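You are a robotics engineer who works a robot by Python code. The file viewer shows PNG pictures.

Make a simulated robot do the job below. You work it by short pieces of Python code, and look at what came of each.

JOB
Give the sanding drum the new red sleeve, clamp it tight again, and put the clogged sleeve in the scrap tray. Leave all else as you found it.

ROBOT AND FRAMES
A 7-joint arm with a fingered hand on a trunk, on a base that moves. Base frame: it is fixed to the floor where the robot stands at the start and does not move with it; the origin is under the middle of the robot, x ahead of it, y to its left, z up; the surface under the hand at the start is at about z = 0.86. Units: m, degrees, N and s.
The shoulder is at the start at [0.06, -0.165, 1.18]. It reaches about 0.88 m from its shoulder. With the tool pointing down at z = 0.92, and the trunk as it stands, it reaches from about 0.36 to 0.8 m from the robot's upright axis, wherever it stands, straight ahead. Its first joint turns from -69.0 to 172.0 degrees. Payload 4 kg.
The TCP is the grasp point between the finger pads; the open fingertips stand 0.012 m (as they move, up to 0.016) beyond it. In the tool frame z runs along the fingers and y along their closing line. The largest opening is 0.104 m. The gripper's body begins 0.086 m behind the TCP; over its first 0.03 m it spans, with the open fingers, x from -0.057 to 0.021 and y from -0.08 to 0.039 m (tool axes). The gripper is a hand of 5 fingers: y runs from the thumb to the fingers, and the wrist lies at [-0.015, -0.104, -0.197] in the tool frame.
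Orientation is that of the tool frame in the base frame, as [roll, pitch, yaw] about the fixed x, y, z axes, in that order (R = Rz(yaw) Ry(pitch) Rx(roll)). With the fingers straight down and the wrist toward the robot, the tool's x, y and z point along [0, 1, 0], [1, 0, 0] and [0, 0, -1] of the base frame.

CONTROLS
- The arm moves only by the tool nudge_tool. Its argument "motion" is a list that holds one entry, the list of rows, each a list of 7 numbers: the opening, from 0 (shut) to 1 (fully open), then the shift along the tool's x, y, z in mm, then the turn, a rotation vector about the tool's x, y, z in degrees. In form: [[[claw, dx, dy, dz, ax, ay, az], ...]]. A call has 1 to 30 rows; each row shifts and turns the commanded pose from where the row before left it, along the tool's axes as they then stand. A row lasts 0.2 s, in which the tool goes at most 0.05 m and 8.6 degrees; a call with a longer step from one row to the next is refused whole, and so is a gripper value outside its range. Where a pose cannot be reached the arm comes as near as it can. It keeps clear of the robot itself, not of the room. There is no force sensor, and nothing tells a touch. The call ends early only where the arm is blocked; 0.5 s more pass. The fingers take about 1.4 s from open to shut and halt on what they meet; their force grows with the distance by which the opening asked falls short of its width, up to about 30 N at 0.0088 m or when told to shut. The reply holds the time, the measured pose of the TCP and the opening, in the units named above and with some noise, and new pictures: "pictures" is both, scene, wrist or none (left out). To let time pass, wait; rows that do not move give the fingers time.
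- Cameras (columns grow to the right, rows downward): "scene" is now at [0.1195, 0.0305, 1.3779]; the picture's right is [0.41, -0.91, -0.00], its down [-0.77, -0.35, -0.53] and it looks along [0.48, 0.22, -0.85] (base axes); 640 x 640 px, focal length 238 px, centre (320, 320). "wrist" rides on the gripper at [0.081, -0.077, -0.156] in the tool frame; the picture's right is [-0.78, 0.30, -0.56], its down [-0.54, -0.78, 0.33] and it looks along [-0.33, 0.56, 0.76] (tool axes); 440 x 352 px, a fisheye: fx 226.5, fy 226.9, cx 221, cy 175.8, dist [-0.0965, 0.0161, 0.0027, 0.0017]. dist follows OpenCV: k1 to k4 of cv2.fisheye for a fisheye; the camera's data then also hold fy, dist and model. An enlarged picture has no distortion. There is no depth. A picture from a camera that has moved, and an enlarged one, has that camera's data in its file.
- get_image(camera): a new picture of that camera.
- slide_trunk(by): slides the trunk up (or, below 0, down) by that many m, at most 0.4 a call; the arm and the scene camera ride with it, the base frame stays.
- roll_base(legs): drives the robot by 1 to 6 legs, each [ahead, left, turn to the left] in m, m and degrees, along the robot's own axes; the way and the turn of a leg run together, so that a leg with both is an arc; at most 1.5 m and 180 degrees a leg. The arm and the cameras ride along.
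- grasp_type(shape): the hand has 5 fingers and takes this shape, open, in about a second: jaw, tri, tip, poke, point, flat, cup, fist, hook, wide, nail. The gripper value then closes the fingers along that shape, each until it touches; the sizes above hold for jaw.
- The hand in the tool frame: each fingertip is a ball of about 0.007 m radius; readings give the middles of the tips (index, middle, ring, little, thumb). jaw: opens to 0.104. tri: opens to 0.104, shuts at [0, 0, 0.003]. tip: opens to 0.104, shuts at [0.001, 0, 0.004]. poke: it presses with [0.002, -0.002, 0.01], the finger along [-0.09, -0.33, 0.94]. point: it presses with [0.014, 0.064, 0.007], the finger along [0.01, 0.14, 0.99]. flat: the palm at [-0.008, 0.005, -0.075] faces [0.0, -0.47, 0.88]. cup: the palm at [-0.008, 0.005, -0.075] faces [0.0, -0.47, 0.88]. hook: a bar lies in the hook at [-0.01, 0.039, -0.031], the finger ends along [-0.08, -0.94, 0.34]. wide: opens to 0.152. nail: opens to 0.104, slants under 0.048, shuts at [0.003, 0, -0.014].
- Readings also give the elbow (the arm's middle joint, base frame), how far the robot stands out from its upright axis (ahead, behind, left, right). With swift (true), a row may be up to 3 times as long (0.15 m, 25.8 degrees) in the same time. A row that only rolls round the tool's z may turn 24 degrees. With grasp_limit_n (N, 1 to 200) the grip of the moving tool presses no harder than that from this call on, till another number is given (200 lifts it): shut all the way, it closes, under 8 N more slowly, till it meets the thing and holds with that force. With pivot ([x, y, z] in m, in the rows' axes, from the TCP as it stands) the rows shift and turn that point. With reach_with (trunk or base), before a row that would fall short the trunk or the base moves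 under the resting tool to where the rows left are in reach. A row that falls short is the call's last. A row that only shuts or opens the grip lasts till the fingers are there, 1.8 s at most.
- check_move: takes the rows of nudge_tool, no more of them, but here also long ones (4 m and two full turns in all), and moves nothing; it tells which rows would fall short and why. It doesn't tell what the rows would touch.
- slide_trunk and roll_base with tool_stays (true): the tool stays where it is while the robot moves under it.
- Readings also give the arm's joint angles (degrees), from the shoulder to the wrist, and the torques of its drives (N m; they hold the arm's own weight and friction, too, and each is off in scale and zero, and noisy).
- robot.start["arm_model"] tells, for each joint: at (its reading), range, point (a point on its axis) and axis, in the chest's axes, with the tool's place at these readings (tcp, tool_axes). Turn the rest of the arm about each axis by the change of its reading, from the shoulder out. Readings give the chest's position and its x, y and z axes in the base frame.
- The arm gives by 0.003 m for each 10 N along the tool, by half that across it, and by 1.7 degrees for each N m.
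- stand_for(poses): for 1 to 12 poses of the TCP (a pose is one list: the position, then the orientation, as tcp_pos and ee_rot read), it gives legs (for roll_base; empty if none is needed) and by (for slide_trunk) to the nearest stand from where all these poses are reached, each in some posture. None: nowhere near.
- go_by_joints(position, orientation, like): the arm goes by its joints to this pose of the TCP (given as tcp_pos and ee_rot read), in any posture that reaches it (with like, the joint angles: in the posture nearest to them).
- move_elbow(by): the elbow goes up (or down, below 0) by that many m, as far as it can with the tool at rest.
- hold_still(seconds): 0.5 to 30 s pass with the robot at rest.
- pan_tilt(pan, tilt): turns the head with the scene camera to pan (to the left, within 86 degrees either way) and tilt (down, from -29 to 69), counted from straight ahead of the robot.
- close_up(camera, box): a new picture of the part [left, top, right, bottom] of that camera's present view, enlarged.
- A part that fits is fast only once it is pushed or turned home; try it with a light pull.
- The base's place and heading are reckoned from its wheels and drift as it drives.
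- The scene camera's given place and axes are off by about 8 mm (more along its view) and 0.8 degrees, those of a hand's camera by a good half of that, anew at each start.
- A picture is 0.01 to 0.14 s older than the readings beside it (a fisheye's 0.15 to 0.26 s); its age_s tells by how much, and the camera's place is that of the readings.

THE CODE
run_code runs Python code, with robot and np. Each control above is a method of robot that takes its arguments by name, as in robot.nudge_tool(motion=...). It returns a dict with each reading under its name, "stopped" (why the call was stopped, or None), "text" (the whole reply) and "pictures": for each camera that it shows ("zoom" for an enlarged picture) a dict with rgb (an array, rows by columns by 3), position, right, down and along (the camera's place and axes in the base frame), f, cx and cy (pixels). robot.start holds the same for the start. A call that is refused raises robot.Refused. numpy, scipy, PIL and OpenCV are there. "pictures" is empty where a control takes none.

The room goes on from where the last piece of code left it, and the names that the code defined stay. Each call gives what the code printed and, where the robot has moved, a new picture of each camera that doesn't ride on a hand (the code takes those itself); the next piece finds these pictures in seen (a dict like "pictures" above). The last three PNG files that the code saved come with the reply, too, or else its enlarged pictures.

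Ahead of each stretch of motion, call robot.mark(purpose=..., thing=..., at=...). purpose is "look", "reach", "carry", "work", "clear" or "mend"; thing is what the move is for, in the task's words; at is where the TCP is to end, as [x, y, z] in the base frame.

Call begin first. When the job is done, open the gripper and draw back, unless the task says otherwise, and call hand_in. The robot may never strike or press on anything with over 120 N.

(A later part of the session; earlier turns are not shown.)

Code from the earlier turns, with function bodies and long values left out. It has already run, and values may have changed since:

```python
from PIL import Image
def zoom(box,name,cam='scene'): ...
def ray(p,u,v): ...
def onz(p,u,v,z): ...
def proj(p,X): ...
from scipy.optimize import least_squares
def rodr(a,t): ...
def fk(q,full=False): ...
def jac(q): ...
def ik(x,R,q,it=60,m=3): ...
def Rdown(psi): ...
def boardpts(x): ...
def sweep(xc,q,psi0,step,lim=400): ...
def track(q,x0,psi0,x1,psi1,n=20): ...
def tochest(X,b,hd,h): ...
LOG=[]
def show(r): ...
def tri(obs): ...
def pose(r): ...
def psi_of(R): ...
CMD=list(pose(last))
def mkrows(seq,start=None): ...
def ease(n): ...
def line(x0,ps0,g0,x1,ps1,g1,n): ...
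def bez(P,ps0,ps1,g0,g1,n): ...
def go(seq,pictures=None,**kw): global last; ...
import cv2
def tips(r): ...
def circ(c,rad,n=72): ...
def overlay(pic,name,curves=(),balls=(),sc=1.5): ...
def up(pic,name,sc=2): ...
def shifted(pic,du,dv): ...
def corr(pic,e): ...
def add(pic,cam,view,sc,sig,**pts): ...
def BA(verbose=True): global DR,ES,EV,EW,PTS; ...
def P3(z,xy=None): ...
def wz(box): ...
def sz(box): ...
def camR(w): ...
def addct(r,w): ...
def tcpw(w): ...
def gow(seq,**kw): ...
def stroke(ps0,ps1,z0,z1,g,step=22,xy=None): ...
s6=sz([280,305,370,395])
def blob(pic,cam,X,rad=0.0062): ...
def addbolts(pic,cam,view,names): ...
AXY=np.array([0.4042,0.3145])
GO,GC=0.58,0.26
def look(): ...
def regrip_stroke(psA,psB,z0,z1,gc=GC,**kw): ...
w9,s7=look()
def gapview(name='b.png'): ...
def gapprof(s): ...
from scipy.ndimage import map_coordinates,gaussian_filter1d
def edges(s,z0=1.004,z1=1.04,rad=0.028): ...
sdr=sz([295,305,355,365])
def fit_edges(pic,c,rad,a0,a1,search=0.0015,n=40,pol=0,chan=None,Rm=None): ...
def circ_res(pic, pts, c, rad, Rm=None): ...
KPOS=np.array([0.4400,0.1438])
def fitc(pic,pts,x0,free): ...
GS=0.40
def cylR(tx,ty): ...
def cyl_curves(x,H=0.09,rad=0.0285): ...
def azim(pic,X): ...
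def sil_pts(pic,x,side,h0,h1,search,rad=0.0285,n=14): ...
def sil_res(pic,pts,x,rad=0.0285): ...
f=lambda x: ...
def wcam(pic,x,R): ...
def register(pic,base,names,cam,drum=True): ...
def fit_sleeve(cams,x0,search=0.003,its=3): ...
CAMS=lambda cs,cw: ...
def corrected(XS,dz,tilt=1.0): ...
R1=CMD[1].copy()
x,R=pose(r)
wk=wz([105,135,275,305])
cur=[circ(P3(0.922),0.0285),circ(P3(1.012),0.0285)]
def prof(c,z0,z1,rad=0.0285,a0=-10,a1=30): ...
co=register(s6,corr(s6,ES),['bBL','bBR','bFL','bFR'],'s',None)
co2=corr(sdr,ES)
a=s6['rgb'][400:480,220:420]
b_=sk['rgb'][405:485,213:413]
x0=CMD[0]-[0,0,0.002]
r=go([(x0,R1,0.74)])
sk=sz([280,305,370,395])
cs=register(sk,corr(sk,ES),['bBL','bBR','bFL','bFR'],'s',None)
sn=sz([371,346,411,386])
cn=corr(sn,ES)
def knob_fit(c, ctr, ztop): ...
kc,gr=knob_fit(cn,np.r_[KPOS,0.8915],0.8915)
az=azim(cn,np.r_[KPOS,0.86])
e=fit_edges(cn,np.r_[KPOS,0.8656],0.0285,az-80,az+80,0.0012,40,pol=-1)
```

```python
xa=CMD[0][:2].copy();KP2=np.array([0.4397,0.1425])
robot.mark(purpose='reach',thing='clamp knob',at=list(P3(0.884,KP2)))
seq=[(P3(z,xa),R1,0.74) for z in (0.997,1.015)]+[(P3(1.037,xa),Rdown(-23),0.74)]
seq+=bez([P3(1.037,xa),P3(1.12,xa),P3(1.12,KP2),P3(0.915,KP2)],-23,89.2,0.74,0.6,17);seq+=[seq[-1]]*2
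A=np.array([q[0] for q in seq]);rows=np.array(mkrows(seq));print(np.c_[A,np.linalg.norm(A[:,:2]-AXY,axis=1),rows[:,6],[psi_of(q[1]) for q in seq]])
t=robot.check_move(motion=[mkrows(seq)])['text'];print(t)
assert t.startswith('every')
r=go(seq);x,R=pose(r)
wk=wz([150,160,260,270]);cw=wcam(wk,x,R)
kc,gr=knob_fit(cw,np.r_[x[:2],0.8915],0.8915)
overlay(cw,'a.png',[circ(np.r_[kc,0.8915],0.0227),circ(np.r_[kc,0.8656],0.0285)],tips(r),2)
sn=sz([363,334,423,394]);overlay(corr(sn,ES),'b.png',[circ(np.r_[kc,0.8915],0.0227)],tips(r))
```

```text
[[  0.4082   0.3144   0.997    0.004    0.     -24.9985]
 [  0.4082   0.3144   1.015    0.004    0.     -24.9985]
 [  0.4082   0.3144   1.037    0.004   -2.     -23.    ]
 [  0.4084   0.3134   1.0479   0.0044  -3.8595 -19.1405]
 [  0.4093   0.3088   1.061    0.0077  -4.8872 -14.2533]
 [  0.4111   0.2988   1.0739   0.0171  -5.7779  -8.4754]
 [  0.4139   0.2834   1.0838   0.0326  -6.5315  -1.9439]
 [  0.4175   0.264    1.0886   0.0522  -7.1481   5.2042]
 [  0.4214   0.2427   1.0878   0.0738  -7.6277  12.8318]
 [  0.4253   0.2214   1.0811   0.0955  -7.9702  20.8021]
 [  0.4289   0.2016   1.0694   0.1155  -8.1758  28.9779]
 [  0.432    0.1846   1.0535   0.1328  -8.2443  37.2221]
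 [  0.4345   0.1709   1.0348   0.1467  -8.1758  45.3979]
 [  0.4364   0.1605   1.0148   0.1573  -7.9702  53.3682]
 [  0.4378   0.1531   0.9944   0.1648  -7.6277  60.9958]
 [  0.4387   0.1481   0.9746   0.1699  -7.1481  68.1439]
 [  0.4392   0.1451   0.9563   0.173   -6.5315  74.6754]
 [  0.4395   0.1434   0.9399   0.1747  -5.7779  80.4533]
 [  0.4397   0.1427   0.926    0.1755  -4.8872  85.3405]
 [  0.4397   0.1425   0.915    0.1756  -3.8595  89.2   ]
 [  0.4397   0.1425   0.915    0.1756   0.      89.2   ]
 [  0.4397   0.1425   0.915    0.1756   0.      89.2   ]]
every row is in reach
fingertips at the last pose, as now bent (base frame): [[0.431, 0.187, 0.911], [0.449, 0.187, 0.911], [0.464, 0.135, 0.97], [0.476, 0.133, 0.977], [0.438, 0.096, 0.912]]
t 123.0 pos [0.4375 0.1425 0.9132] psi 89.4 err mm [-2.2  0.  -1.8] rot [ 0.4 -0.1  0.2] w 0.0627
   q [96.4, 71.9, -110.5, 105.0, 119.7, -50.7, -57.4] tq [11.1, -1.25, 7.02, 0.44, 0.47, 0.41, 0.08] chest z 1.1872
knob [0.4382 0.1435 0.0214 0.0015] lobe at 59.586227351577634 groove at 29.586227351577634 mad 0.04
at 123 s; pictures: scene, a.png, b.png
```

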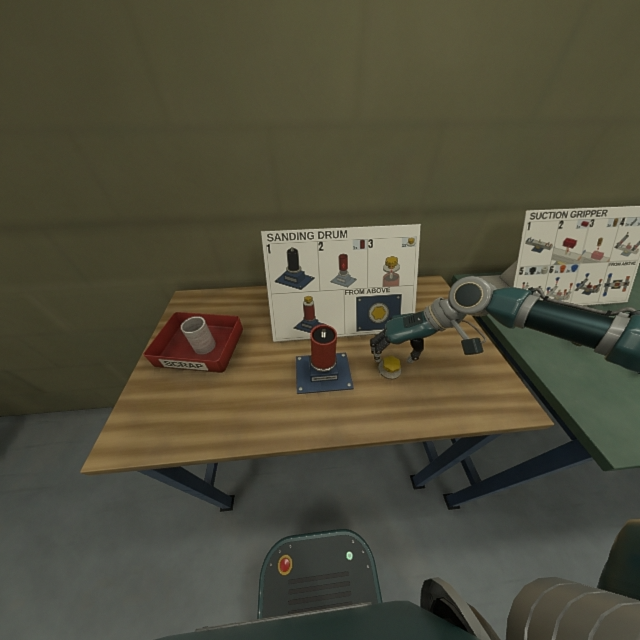

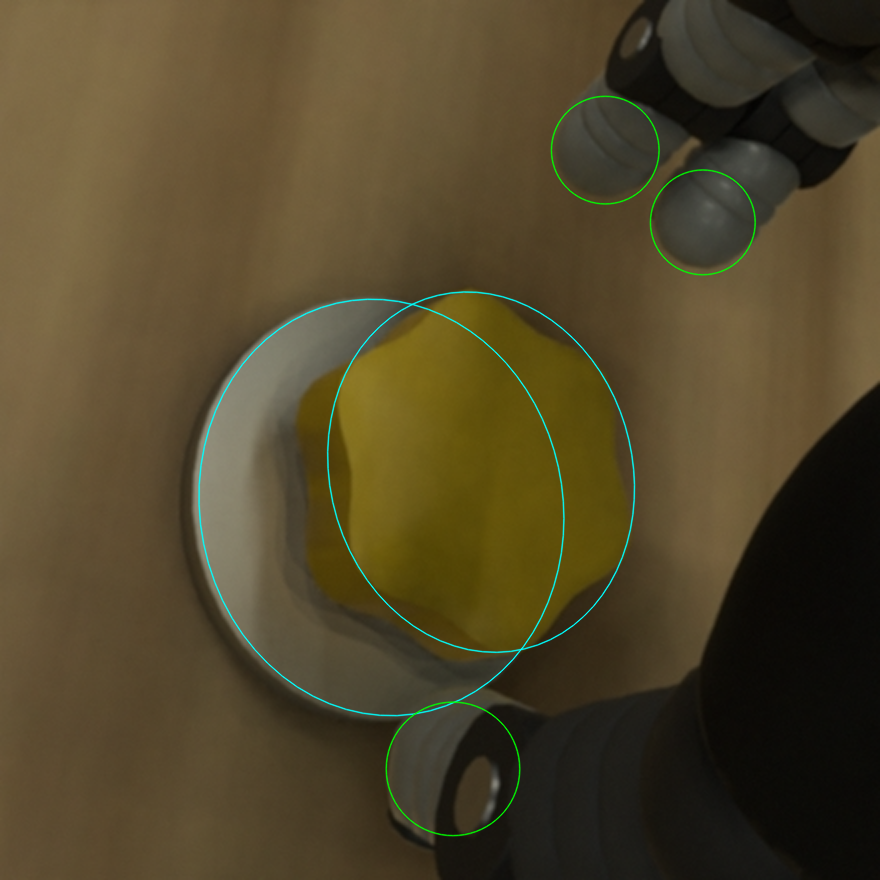

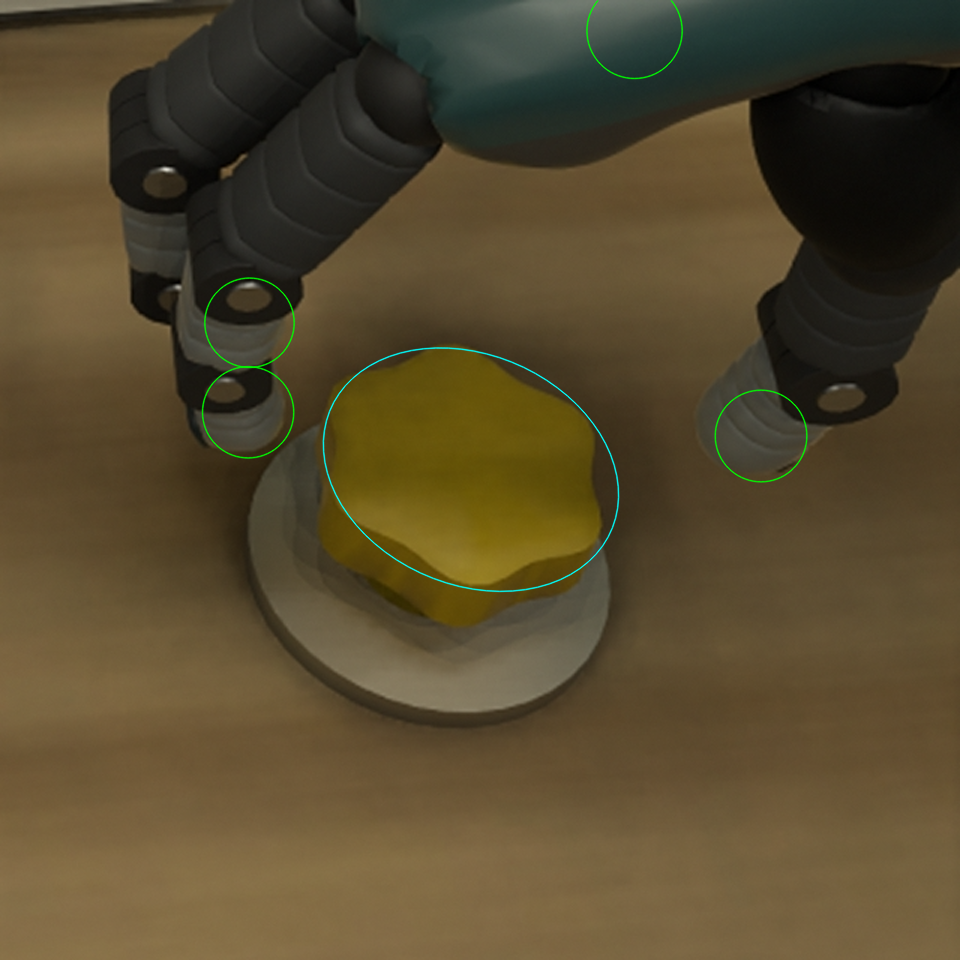

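```python
KP3=np.array([0.4404,0.1442])
r=go([(P3(z,KP3),Rdown(89.3),0.58) for z in (0.907,0.894,0.885)]+[(P3(0.885,KP3),Rdown(89.3),GC)]+[(P3(0.885,KP3),Rdown(89.3),GC)]);print(r['fingertips'])
x,R=pose(r);wg=wz([170,160,260,250]);cw=wcam(wg,x,R);kc,gr=knob_fit(cw,np.r_[x[:2],0.8915],0.8915);print(R.T@(np.r_[kc,0.8915]-x))
robot.mark(purpose='carry',thing='clamp knob onto the stud',at=list(P3(1.046)))
r=go([(P3(z,KP3),Rdown(89.3),GC) for z in (0.888,0.896,0.908,0.908,0.908)]);print(r['fingertips'])
wk=wz([170,160,260,250]);sn=sz([363,334,423,394])
up(wg,'a.png',2);up(wk,'b.png',2);up(sn,'c.png',1.5)
```

```text
t 125.5 pos [0.4395 0.1437 0.8855] psi 89.4 err mm [-0.9 -0.5  0.5] rot [ 0.3 -0.1  0.1] w 0.0313
   q [93.1, 70.8, -110.7, 103.7, 119.4, -48.0, -59.2] tq [10.78, -0.59, 7.16, 0.45, 0.6, 0.39, 0.01] chest z 1.1806
[[0.0092, 0.0251, 0.004], [-0.0091, 0.024, 0.0035], [-0.0251, -0.0068, -0.0614], [-0.0357, -0.0077, -0.0672], [0.0001, -0.0264, 0.0028]]
knob [0.4396 0.1467 0.0217 0.0015] lobe at 58.36816030515135 groove at 28.36816030515135 mad 0.13
[-0.     0.003 -0.006]
t 127.0 pos [0.4395 0.1425 0.9072] psi 89.4 err mm [-0.9 -1.7 -0.8] rot [ 0.3 -0.2  0.1] w 0.0325
   q [95.1, 71.8, -109.1, 104.9, 119.2, -50.9, -57.0] tq [10.56, -1.22, 7.26, 0.37, 0.61, 0.46, 0.04] chest z 1.1806
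[[0.0089, 0.0235, 0.004], [-0.0081, 0.0235, 0.004], [-0.0249, -0.004, -0.0653], [-0.037, -0.0046, -0.0703], [0.0002, -0.0269, 0.0028]]
at 127 s; pictures: scene, a.png, b.png, c.png
```

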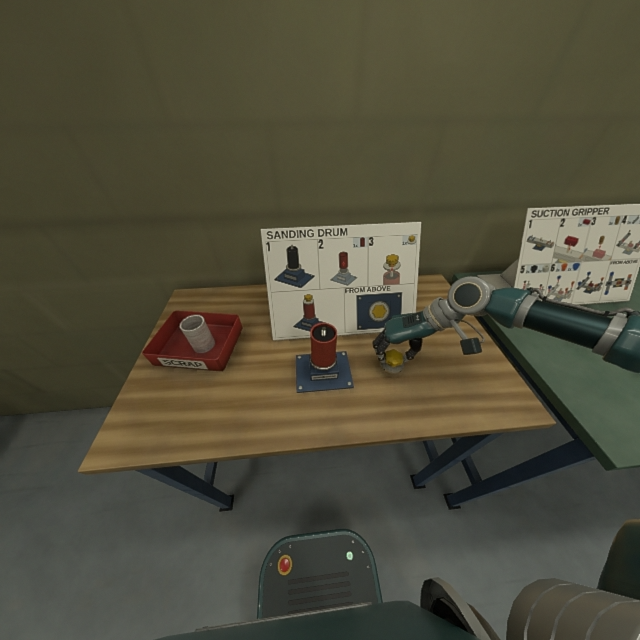

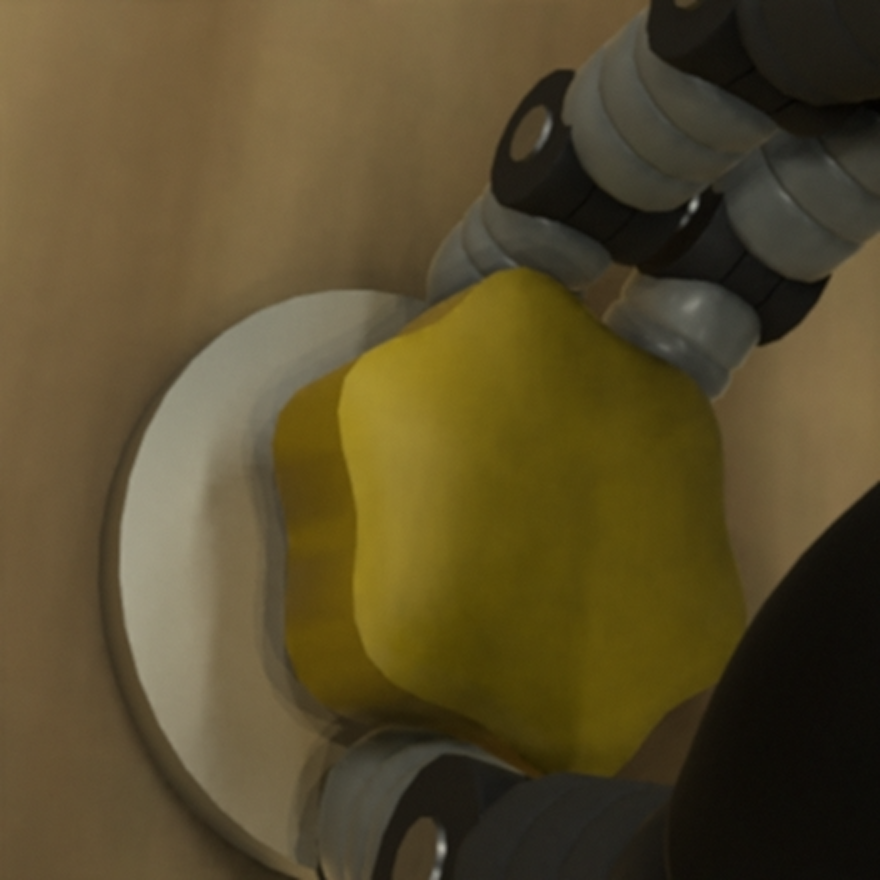

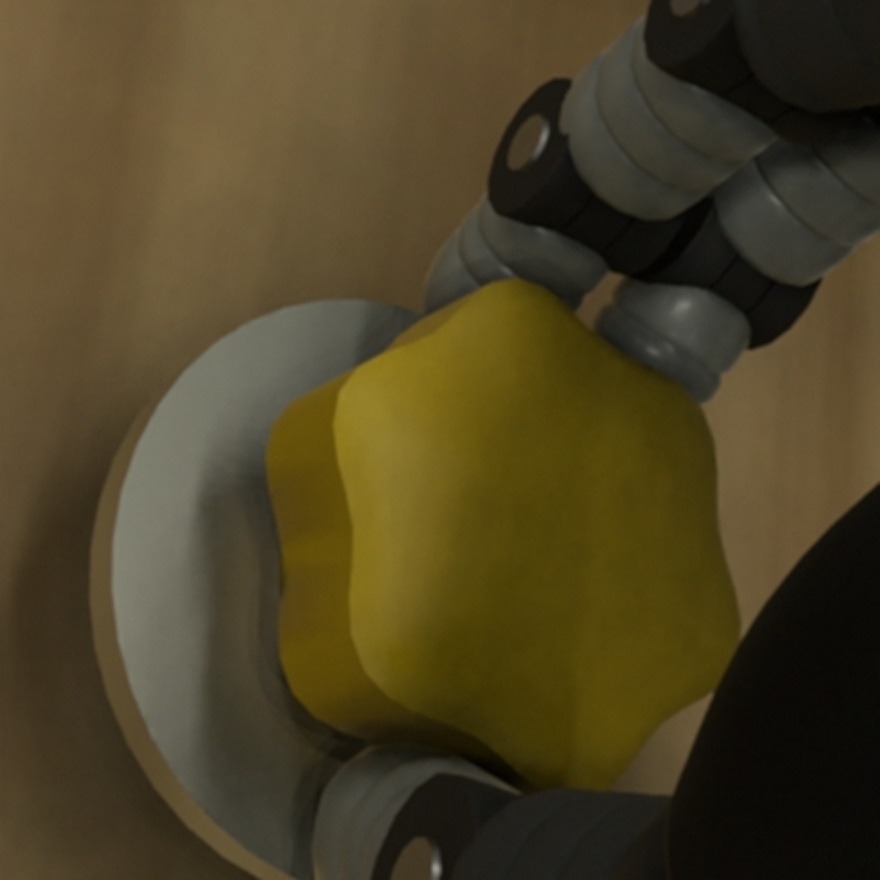

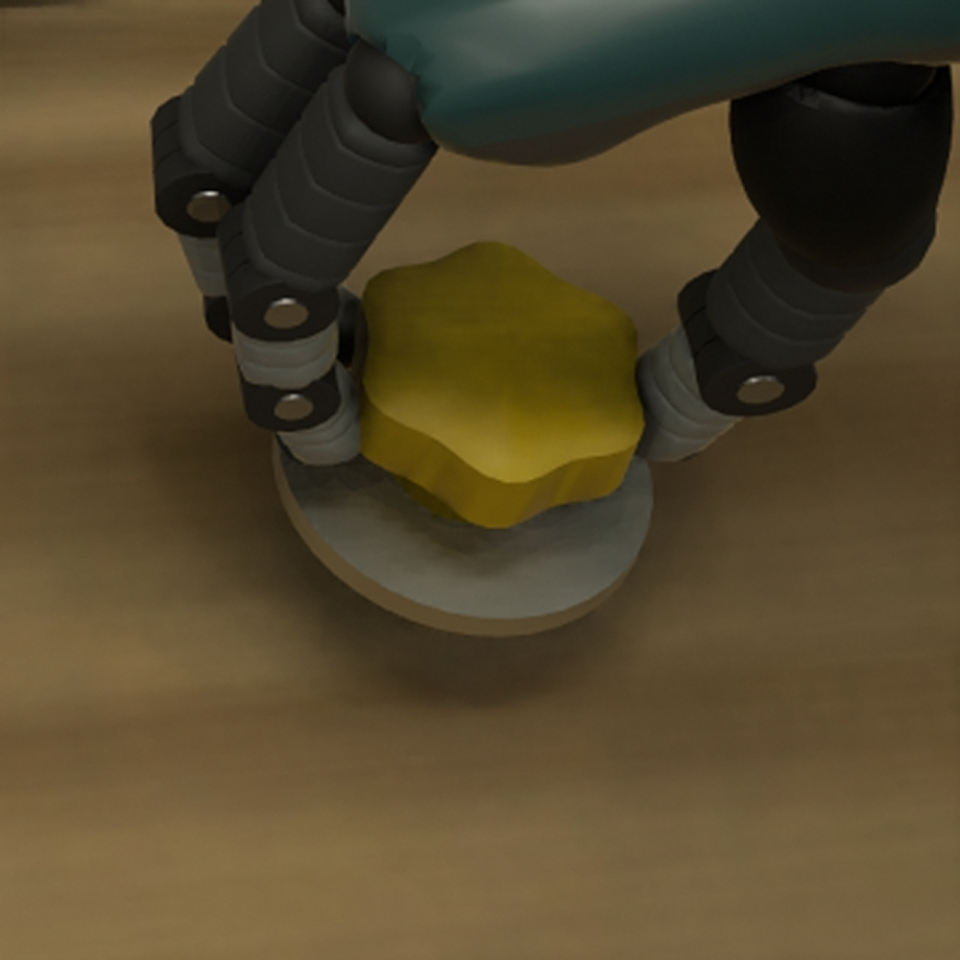

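```python
r=robot.hold_still(seconds=2.0);last=r
wk2=wz([170,160,260,250]);x,R=pose(r)
for w_ in (wk,wk2):
    kc,gr=knob_fit(wcam(w_,x,R),x+[0,0,0.006],x[2]+0.006);print(R.T@(np.r_[kc,x[2]+0.006]-x))
up(wk2,'a.png',2)
```

```text
knob [0.4389 0.1438 0.022  0.0015] lobe at 57.75623769498387 groove at 27.756237694983867 mad 0.25
[ 0.0006  0.0013 -0.006 ]
knob [0.4392 0.1437 0.0218 0.0014] lobe at 57.22337595764624 groove at 27.223375957646244 mad 0.22
[ 0.0003  0.0013 -0.006 ]
at 129 s; pictures: scene, a.png
```

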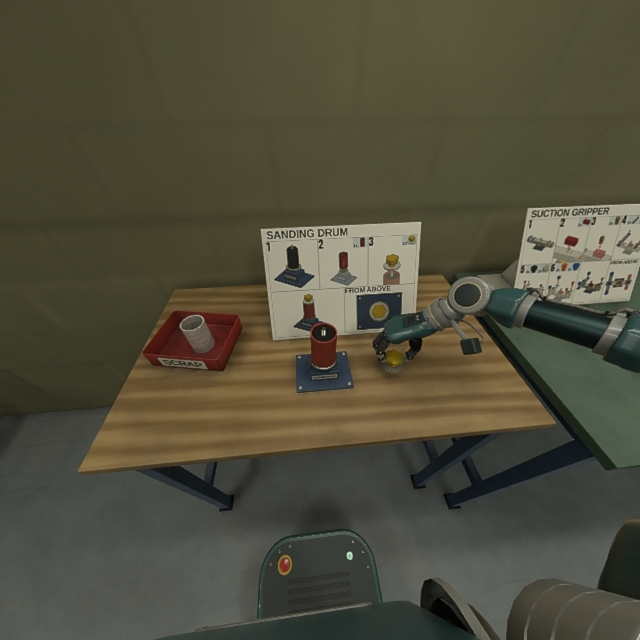

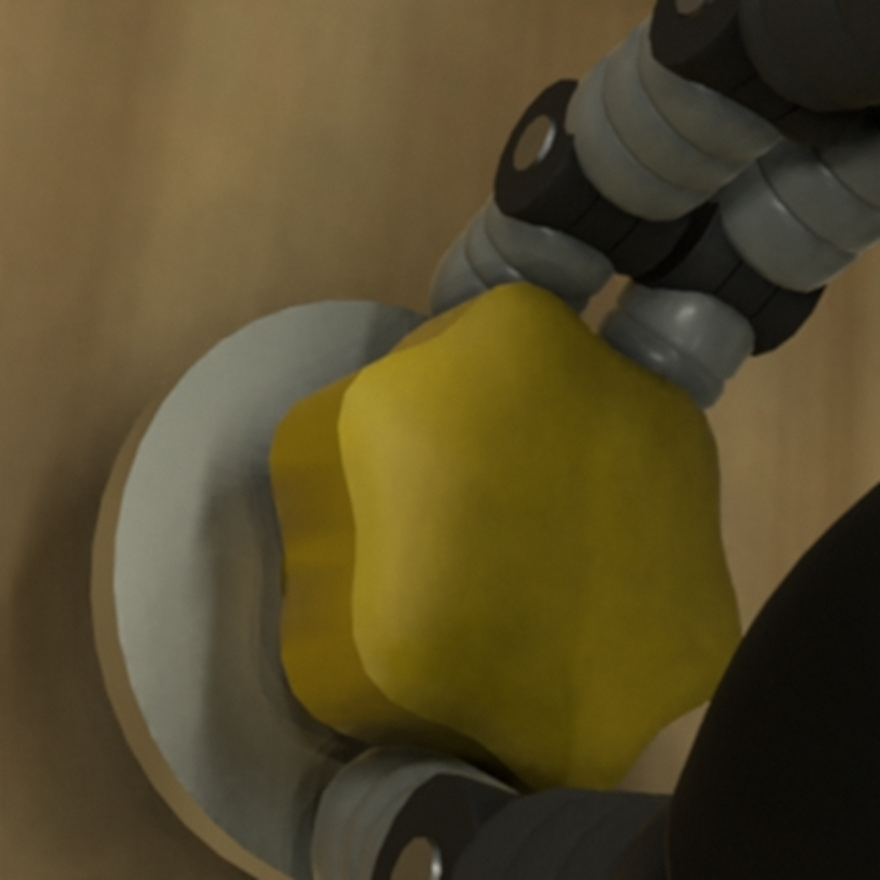

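```python
xh=AXY+[0.001,0]
seq=bez([CMD[0],P3(1.10,KP3),P3(1.13,0.3*KP3+0.7*xh),P3(1.10,xh),P3(1.058,xh)],89.3,193.5,GC,GC,17);seq+=[seq[-1]]*2
A=np.array([q[0] for q in seq]);rows=np.array(mkrows(seq));print(np.c_[A,np.linalg.norm(A[:,:2]-AXY,axis=1),rows[:,6]])
t=robot.check_move(motion=[mkrows(seq)])['text'];print(t)
assert t.startswith('every')
r=go(seq);x,R=pose(r)
wk=wz([105,135,275,305]);sk=sz([278,298,373,393]);wkz=wz([160,160,260,260]);skz=sz([301,303,349,351])
up(wk,'a.png',2);up(wkz,'b.png',2);up(skz,'c.png',1.5)
```

```text
[[ 0.4404  0.1444  0.9192  0.1739 -3.5843]
 [ 0.4402  0.145   0.9334  0.1733 -4.5387]
 [ 0.4399  0.1465  0.9501  0.1717 -5.3659]
 [ 0.4393  0.1493  0.9688  0.1689 -6.0658]
 [ 0.4384  0.1538  0.9891  0.1643 -6.6384]
 [ 0.437   0.1605  1.0101  0.1575 -7.0838]
 [ 0.4351  0.1698  1.0312  0.148  -7.402 ]
 [ 0.4326  0.1821  1.0514  0.1354 -7.5928]
 [ 0.4294  0.1974  1.0694  0.1198 -7.6565]
 [ 0.4256  0.2156  1.0842  0.1012 -7.5928]
 [ 0.4215  0.2358  1.0945  0.0806 -7.402 ]
 [ 0.4171  0.2569  1.0996  0.059  -7.0838]
 [ 0.4129  0.2771  1.0989  0.0384 -6.6384]
 [ 0.4093  0.2945  1.0926  0.0206 -6.0658]
 [ 0.4068  0.3069  1.0817  0.008  -5.3659]
 [ 0.4055  0.3131  1.0691  0.0019 -4.5387]
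 [ 0.4052  0.3145  1.058   0.001  -3.5843]
 [ 0.4052  0.3145  1.058   0.001   0.    ]
 [ 0.4052  0.3145  1.058   0.001   0.    ]]
every row is in reach
fingertips at the last pose, as now bent (base frame): [[0.383, 0.299, 1.054], [0.38, 0.317, 1.054], [0.402, 0.339, 1.124], [0.401, 0.351, 1.128], [0.431, 0.32, 1.055]]
t 132.8 pos [0.4049 0.3136 1.0572] psi -166.6 err mm [-0.3 -0.9 -0.8] rot [ 0.15  0.24 -0.1 ] w 0.0319
   q [101.6, 23.8, -95.3, 77.6, 132.2, -112.1, -119.1] tq [17.76, 0.45, 6.55, -0.93, 0.75, -0.3, 0.07] chest z 1.1797
at 133 s; pictures: scene, a.png, b.png, c.png
```

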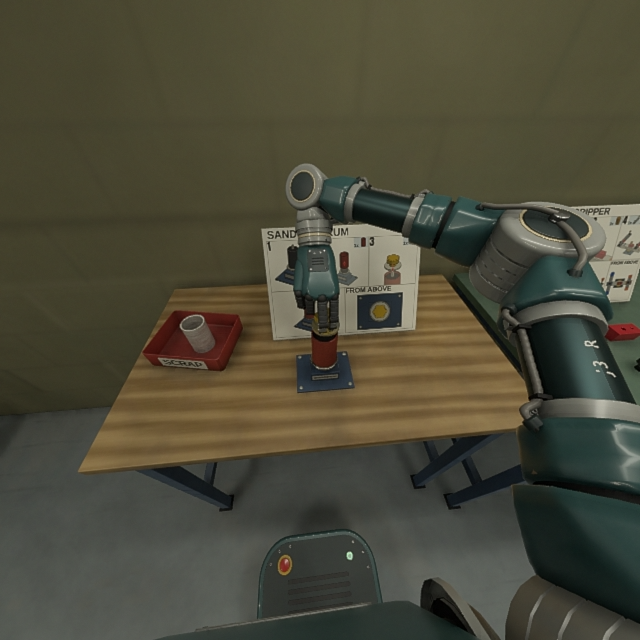

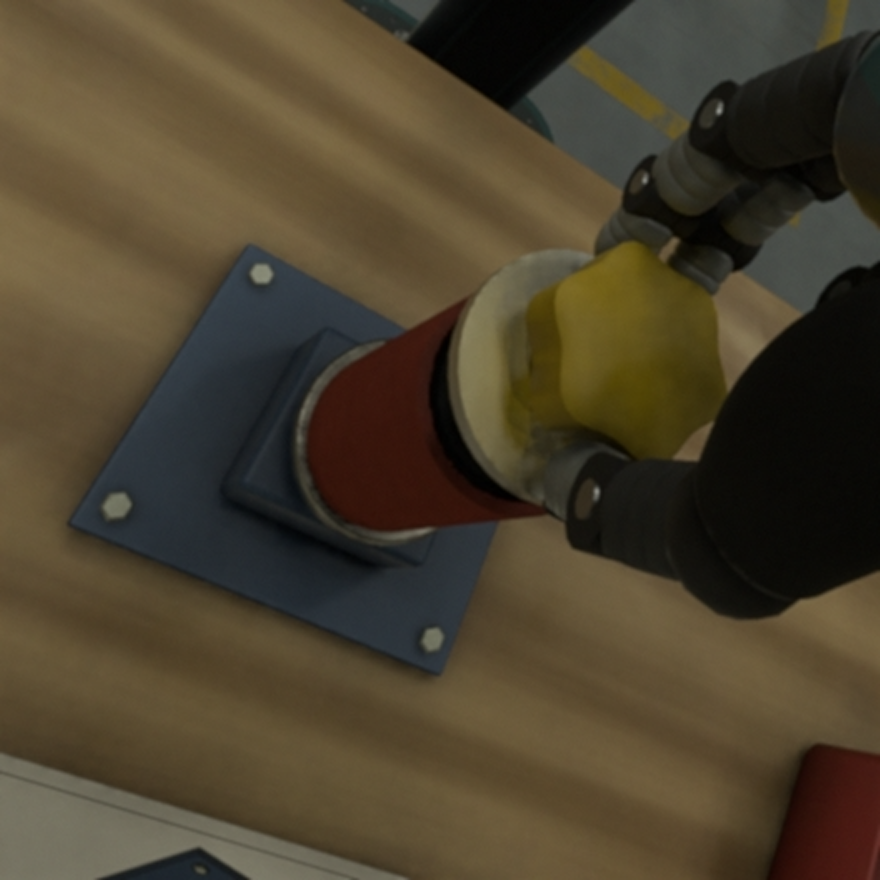

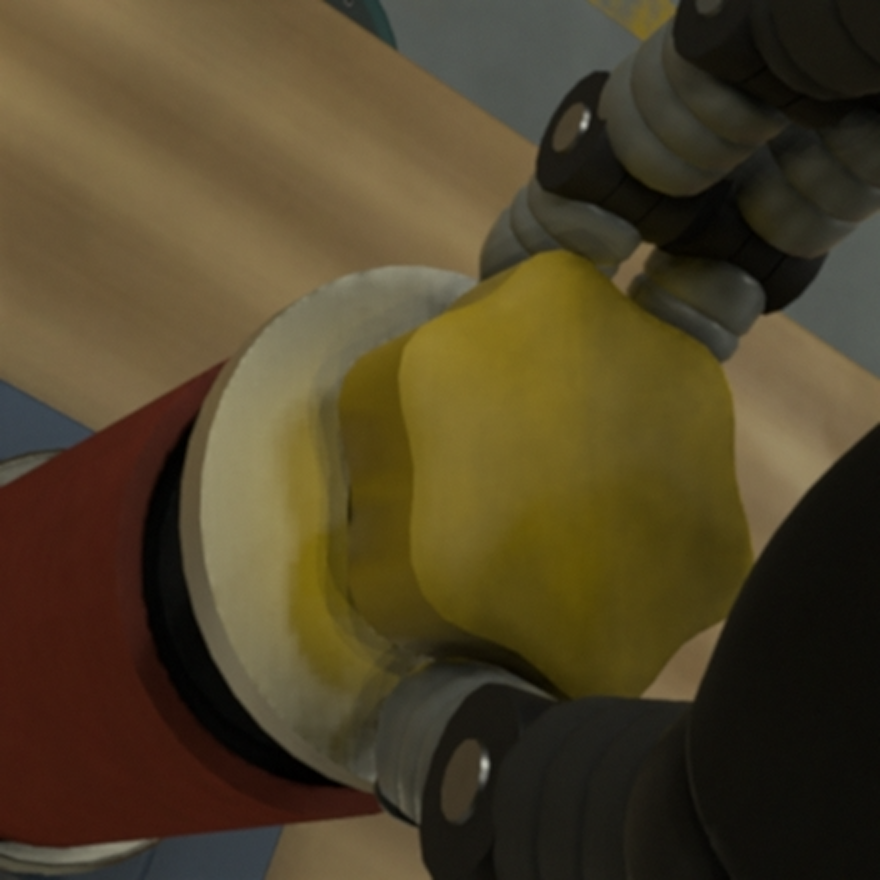

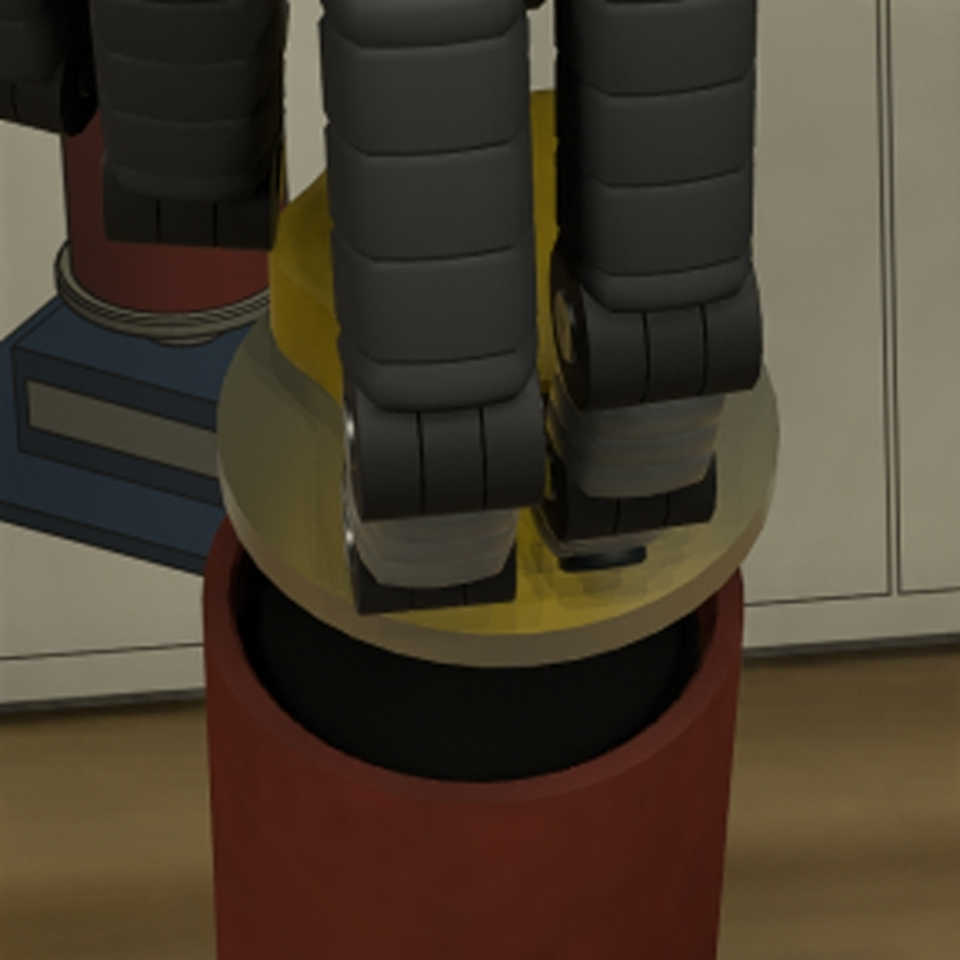

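```python
def transfer(reg,pic):
    q=dict(pic)
    for k in ('position','right','down','along'):q[k]=reg[k]
    return q
WR=0.0287
def fit_washer(cs,cw,x0,search=0.0022,verbose=True):
    x=np.array(x0,float)
    for it in range(4):
        sr=search if it==0 else 0.0008;Rm=cylR(x[3],x[4]);D=[];ax=Rm[:,2]
        az=azim(cs,x[:3])
        D.append((cs,0,fit_edges(cs,x[:3],WR,az-45,az+45,sr,24,pol=-1,Rm=Rm)))
        for a0,a1 in ((-112,-88),(88,108)):D.append((cs,0.005,fit_edges(cs,x[:3]+0.005*ax,WR,az+a0,az+a1,sr,8,Rm=Rm)))
        az=azim(cw,x[:3])
        D.append((cw,0,fit_edges(cw,x[:3],WR,az-30,az+40,sr,20,pol=-1,Rm=Rm)))
        D.append((cw,0.005,fit_edges(cw,x[:3]+0.005*ax,WR,az-118,az-75,sr,14,pol=-1,chan=[0,0.5,1],Rm=Rm)))
        P=np.zeros((0,2))
        if it>0:
            top=x[:3]+0.0305*ax;im=cw['rgb'].astype(float);yel=(im[...,0]+im[...,1])/2-im[...,2];P=[]
            for a in np.radians(az+180+np.linspace(-50,75,50)):
                rr=np.arange(0.016,0.026,0.0001);uv=proj(cw,top+np.outer(rr,Rm@[np.cos(a),np.sin(a),0]))
                v=map_coordinates(yel,[uv[:,1]-.5,uv[:,0]-.5],order=1);P.append(uv[gaussian_filter1d(v,2,order=1).argmin()])
        def f(v):
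            Rm=cylR(v[3],v[4]);o=[circ_res(c,p_,v[:3]+h*Rm[:,2],WR,Rm) for c,h,p_ in D]
            top=v[:3]+0.0305*Rm[:,2];k=[]
            for q in P:
                oo,d=ray(cw,*q);X=oo+d*((top-oo)@Rm[:,2])/(d@Rm[:,2]);L=Rm.T@(X-top)
                k.append(np.hypot(L[0],L[1])-0.0213-0.0015*np.cos(6*(np.arctan2(L[1],L[0])-v[5])))
            return np.r_[np.concatenate(o+[np.array(k)])*1000,v[3:5]/0.05*0.15]
        s=least_squares(f,x,x_scale=[1e-3]*3+[1e-2]*2+[0.1],loss='soft_l1',f_scale=0.15);x=s.x
    if verbose:print('washer underside',x[:3],'off mm',((x[:2]-AXY)*1000).round(2),'tilt',np.degrees(x[3:5]).round(2),'lobe',np.degrees(x[5]).round(1),'mad',np.median(np.abs(s.fun)).round(2),'bad',(np.abs(s.fun)>0.5).sum(),len(s.fun))
    return x
def wcur(X):
    ax=cylR(X[3],X[4])[:,2];a=cyl_curves(X[:5],0.005,WR);return a+[cyl_curves(np.r_[X[:3]+0.0305*ax,X[3:5]],0,0.0228)[0]]
r=last;x,R=pose(r)
cw=register(wk,wcam(wk,x,R),['bBL','bBR','bFR'],'w',None);cs=register(sk,corr(sk,ES),['bBL','bBR','bFL','bFR'],'s',None)
cwz,csz=transfer(cw,wkz),transfer(cs,skz)
XW=fit_washer(csz,cwz,[0.404,0.3125,1.033,0,0,np.radians(42)],0.003)
overlay(cwz,'a.png',wcur(XW)+[circ(P3(1.012),0.0252)],[],2);overlay(csz,'b.png',wcur(XW)+[circ(P3(1.012),0.0252)])
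r0=[q for q in LOG if abs(q['time']-34.6)<0.06][0]
c1=register(w9,wcam(w9,*pose(r0)),['bBL','bBR','bFR'],'w',None);c2=register(s7,corr(s7,ES),['bBL','bBR'],'s',None)
X0=fit_washer(c2,c1,[*AXY,1.015,0,0,np.radians(43)],0.001)
overlay(c1,'c.png',wcur(X0),[],2)
```

```text
w reg [-0.0001  0.0004  0.0017 -0.0007  0.0004  0.0007] 3 res [-0.7 -0.1  0.7 -0.2 -0.1  0.4]
s reg [ 0.     -0.0001  0.     -0.0001 -0.0003 -0.0003] 4 res [-0.1 -0.1 -0.2  0.5 -0.1 -0.   0.4 -0.4]
washer underside [0.405  0.3126 1.0342] off mm [ 0.84 -1.92] tilt [ 0.39 -0.97] lobe 40.4 mad 0.13 bad 34 126
w reg [-0.0003  0.0007  0.0035 -0.0025  0.0005  0.0025] 3 res [-1.1  0.1  0.6 -0.6  0.1  0.8]
s reg [ 0.      0.      0.0001 -0.0002  0.0001  0.0007] 2 res [ 0.1 -0.2 -0.1  0.2]
washer underside [0.4039 0.3144 1.0161] off mm [-0.35 -0.06] tilt [-0.61 -1.27] lobe 36.3 mad 0.12 bad 11 126
at 133 s; pictures: a.png, b.png, c.png
```

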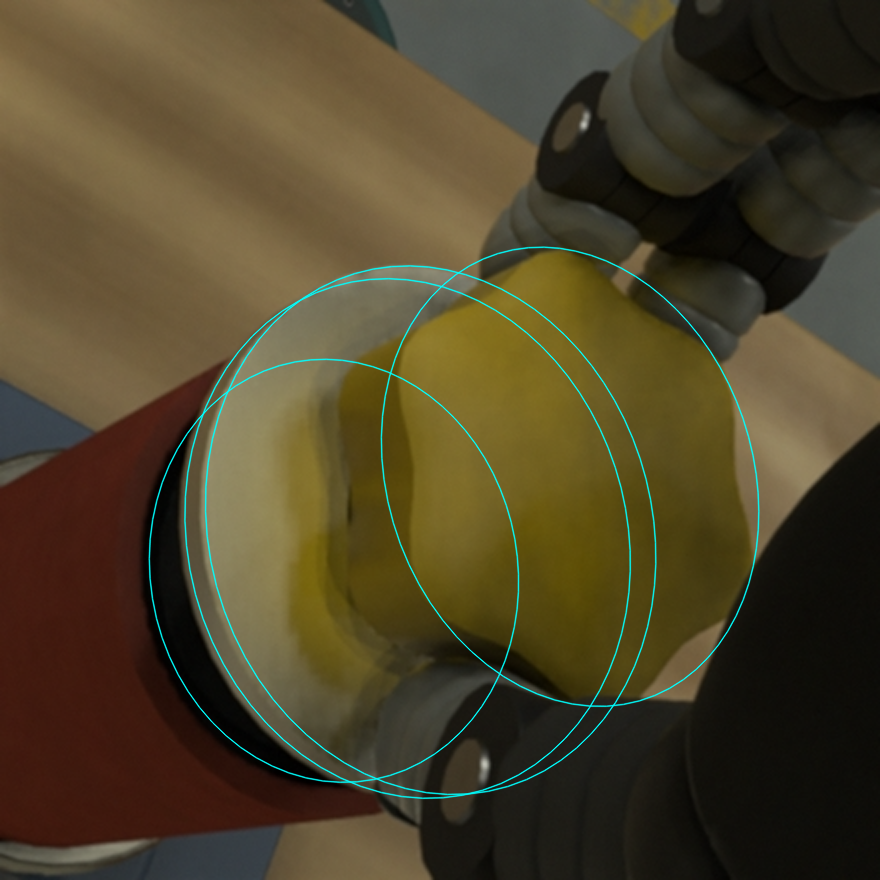

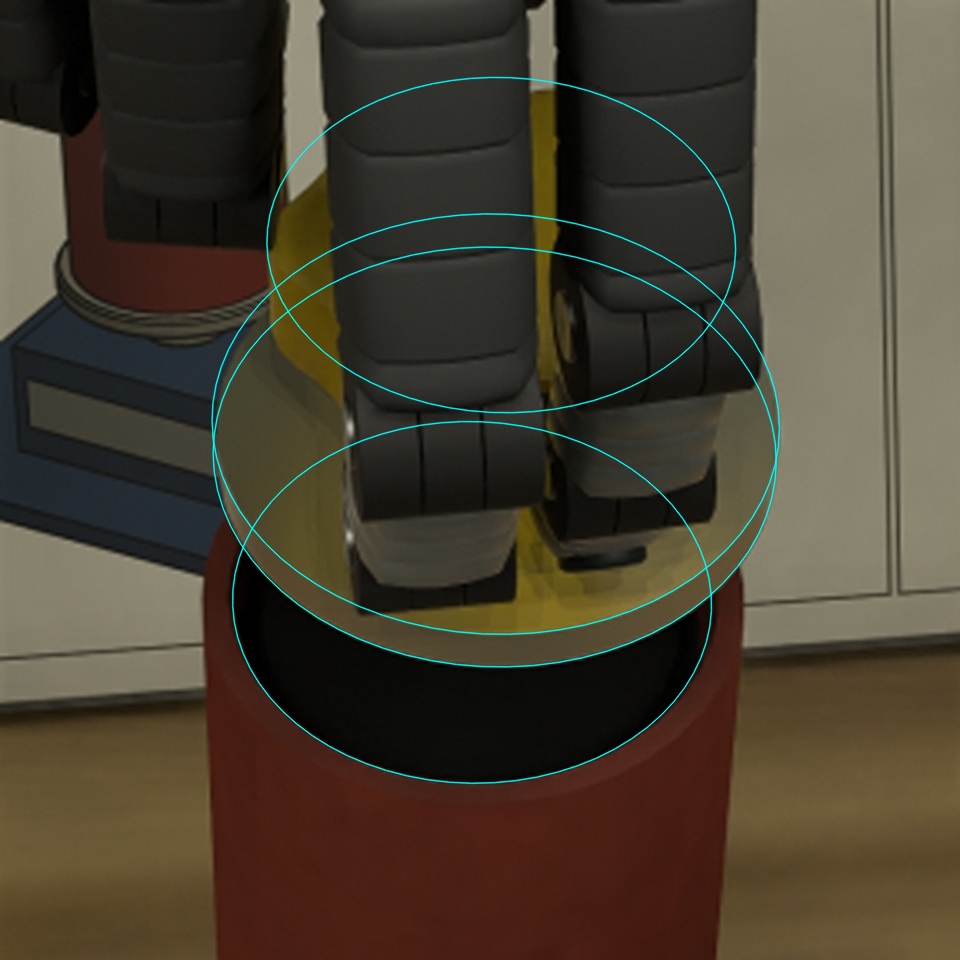

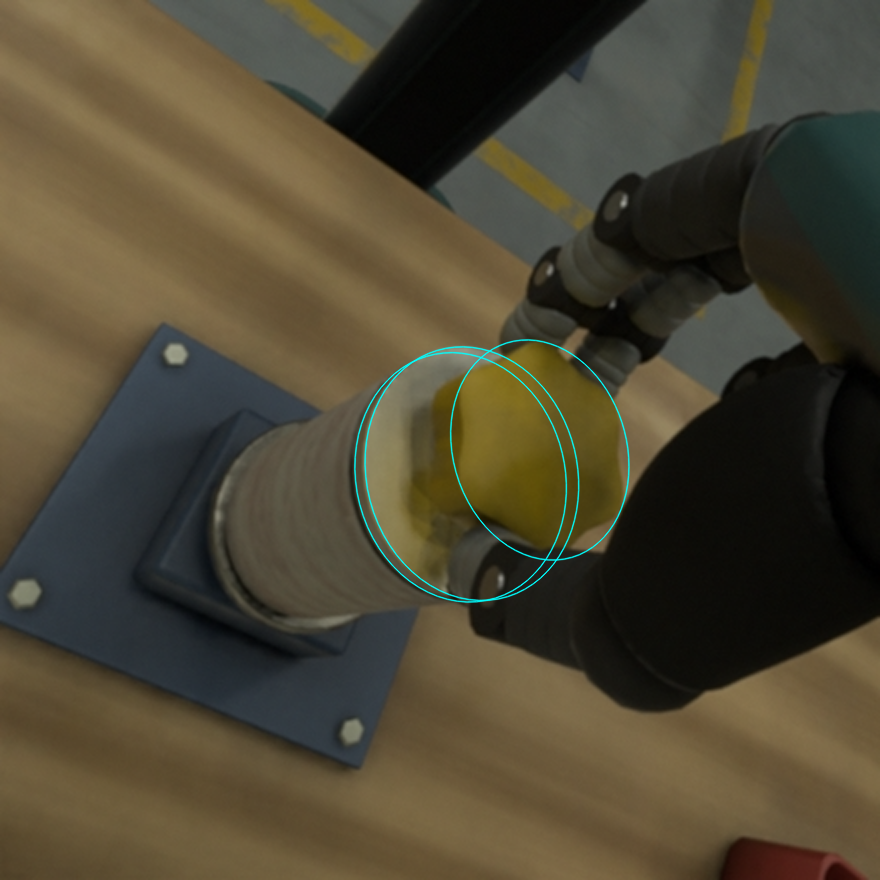

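```python
def meas_washer(z):
    r=last;x,R=pose(r)
    wk=wz([105,135,275,305]);sk=sz([278,298,373,393]);wkz=wz([160,160,260,260]);skz=sz([301,305,349,353])
    cw=register(wk,wcam(wk,x,R),['bBL','bBR','bFR'],'w',None);cs=register(sk,corr(sk,ES),['bBL','bBR','bFL','bFR'],'s',None)
    cwz,csz=transfer(cw,wkz),transfer(cs,skz)
    XW=fit_washer(csz,cwz,[*AXY,z,0,0,np.radians(40)],0.002)
    overlay(cwz,'a.png',wcur(XW)+[circ(P3(1.012),0.0252)],[],2);overlay(csz,'b.png',wcur(XW)+[circ(P3(1.012),0.0252)])
    print(edges(skz,1.008,1.042,0.0286));return XW
xh=CMD[0][:2]+[-0.0011,0.0019]
r=go([(P3(z,xh),Rdown(193.5),GC) for z in (1.055,1.052,1.052,1.052)])
XW=meas_washer(1.028)
```

```text
t 133.7 pos [0.403  0.3163 1.0518] psi -166.6 err mm [-1.1 -0.1 -0.2] rot [ 0.07  0.12 -0.1 ] w 0.0319
   q [101.1, 23.7, -95.3, 78.0, 131.8, -111.4, -118.8] tq [17.0, 0.5, 6.63, -0.92, 0.78, -0.45, 0.02] chest z 1.1797
w reg [-0.0007  0.0009  0.0023 -0.0017 -0.0009  0.0005] 3 res [-0.8 -0.2  0.8 -0.3 -0.2  0.9]
s reg [ 0.0001 -0.0001 -0.     -0.0001 -0.0002 -0.0003] 4 res [-0.2 -0.1 -0.1  0.5 -0.  -0.1  0.4 -0.3]
washer underside [0.4041 0.3149 1.028 ] off mm [-0.08  0.39] tilt [-0.04 -1.78] lobe 40.5 mad 0.27 bad 21 126
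[(1.0164, 54), (1.0268, 120), (1.0317, 34), (1.0355, 17)]
at 134 s; pictures: scene, a.png, b.png
```

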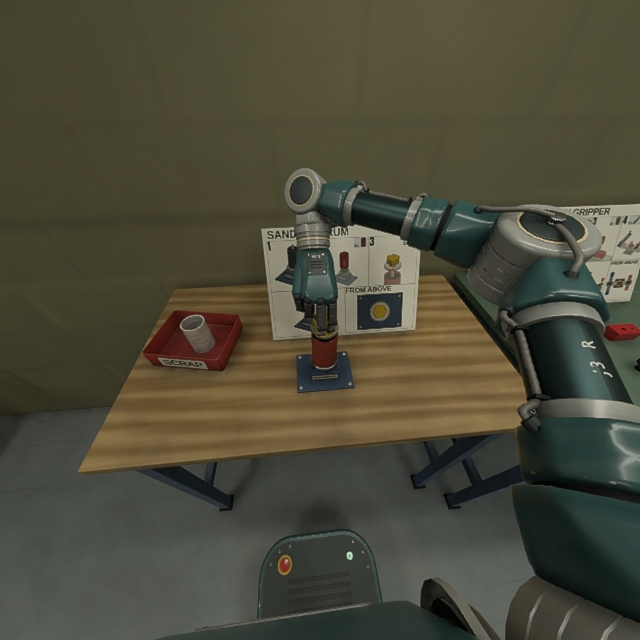

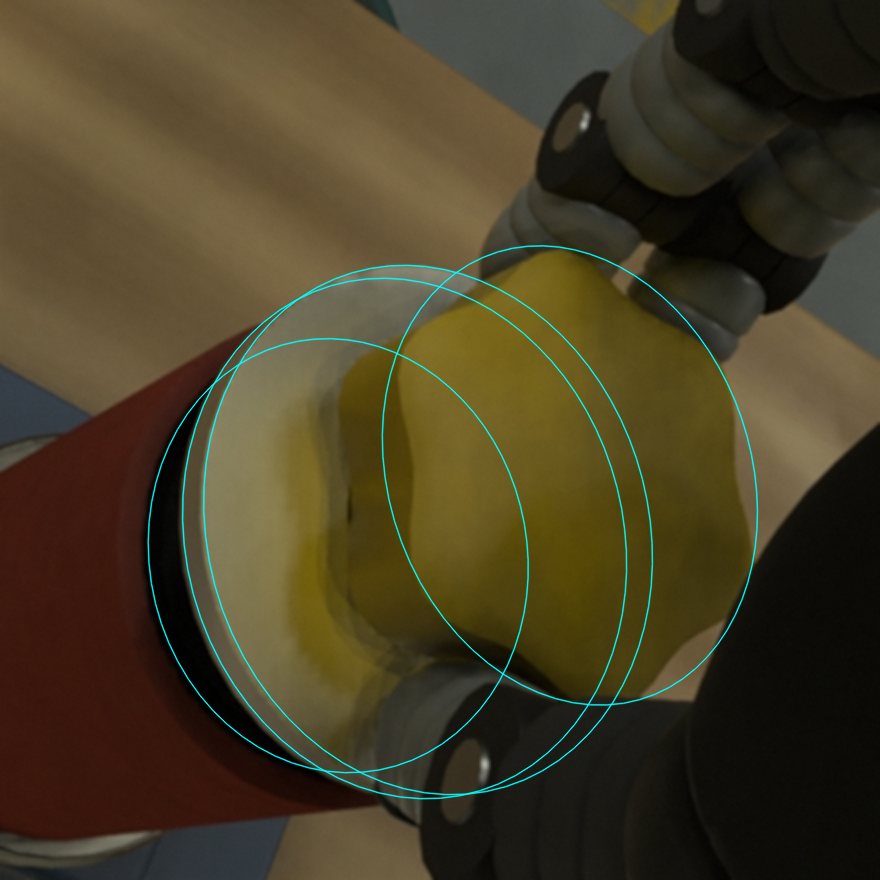

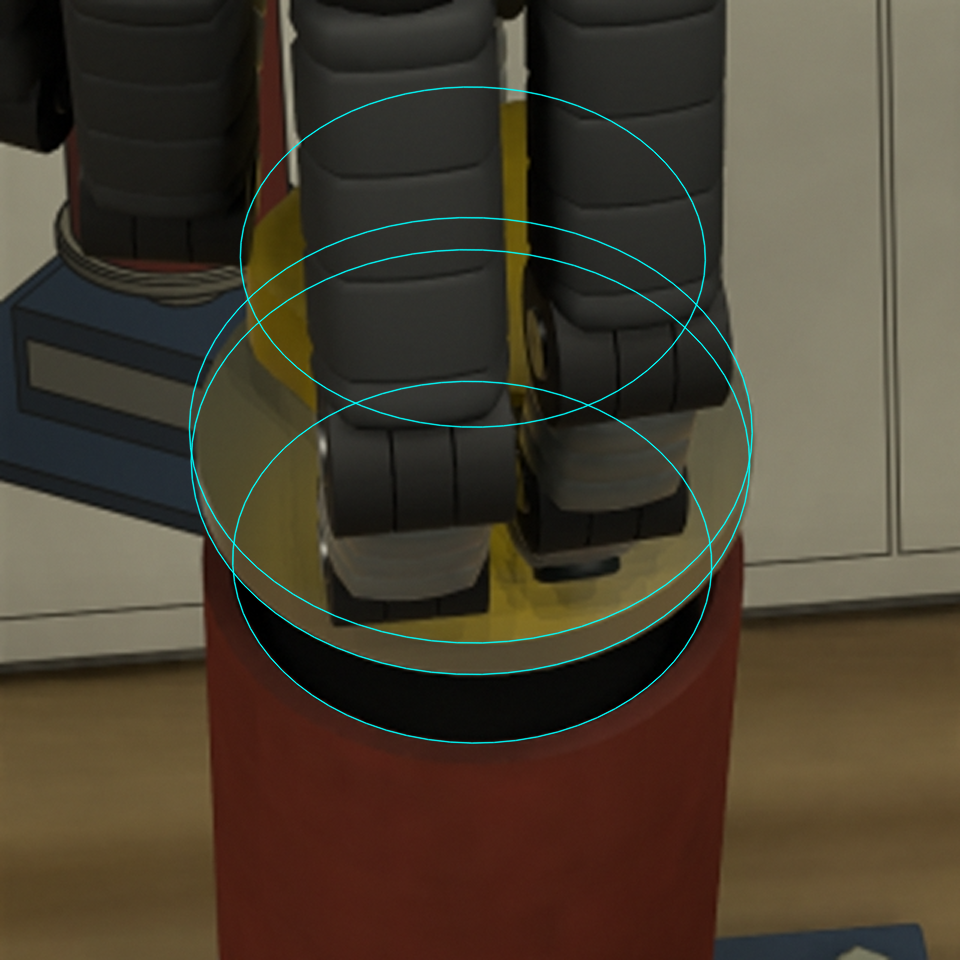

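```python
xh=xh+[-0.0001,-0.0003]
r=go([(P3(z,xh),Rdown(193.5),GC) for z in (1.050,1.048,1.046,1.044,1.043,1.043,1.043)])
XW=meas_washer(1.0205)
```

```text
t 135.2 pos [0.4027 0.3149 1.0445] psi -166.6 err mm [-1.3 -1.2  1.5] rot [ 0.15  0.24 -0.1 ] w 0.0319
   q [101.1, 23.7, -96.7, 78.1, 131.9, -110.3, -119.8] tq [15.76, -0.27, 5.54, -1.25, 0.3, -0.35, 0.01] chest z 1.1804
w reg [-0.0008  0.0018  0.0023 -0.0023 -0.0012  0.0002] 3 res [-0.9 -0.2  0.8 -0.1 -0.2  0.8]
s reg [ 0.     -0.0001  0.0001 -0.0002 -0.0002 -0.0002] 4 res [ 0.1 -0.  -0.3  0.4 -0.2 -0.1  0.4 -0.3]
washer underside [0.404  0.3147 1.0203] off mm [-0.24  0.23] tilt [ 0.58 -0.67] lobe 40.6 mad 0.13 bad 32 126
[(1.0165, 49), (1.0195, 122), (1.0245, 32), (1.0271, 15), (1.0363, 17)]
at 135 s; pictures: scene, a.png, b.png
```

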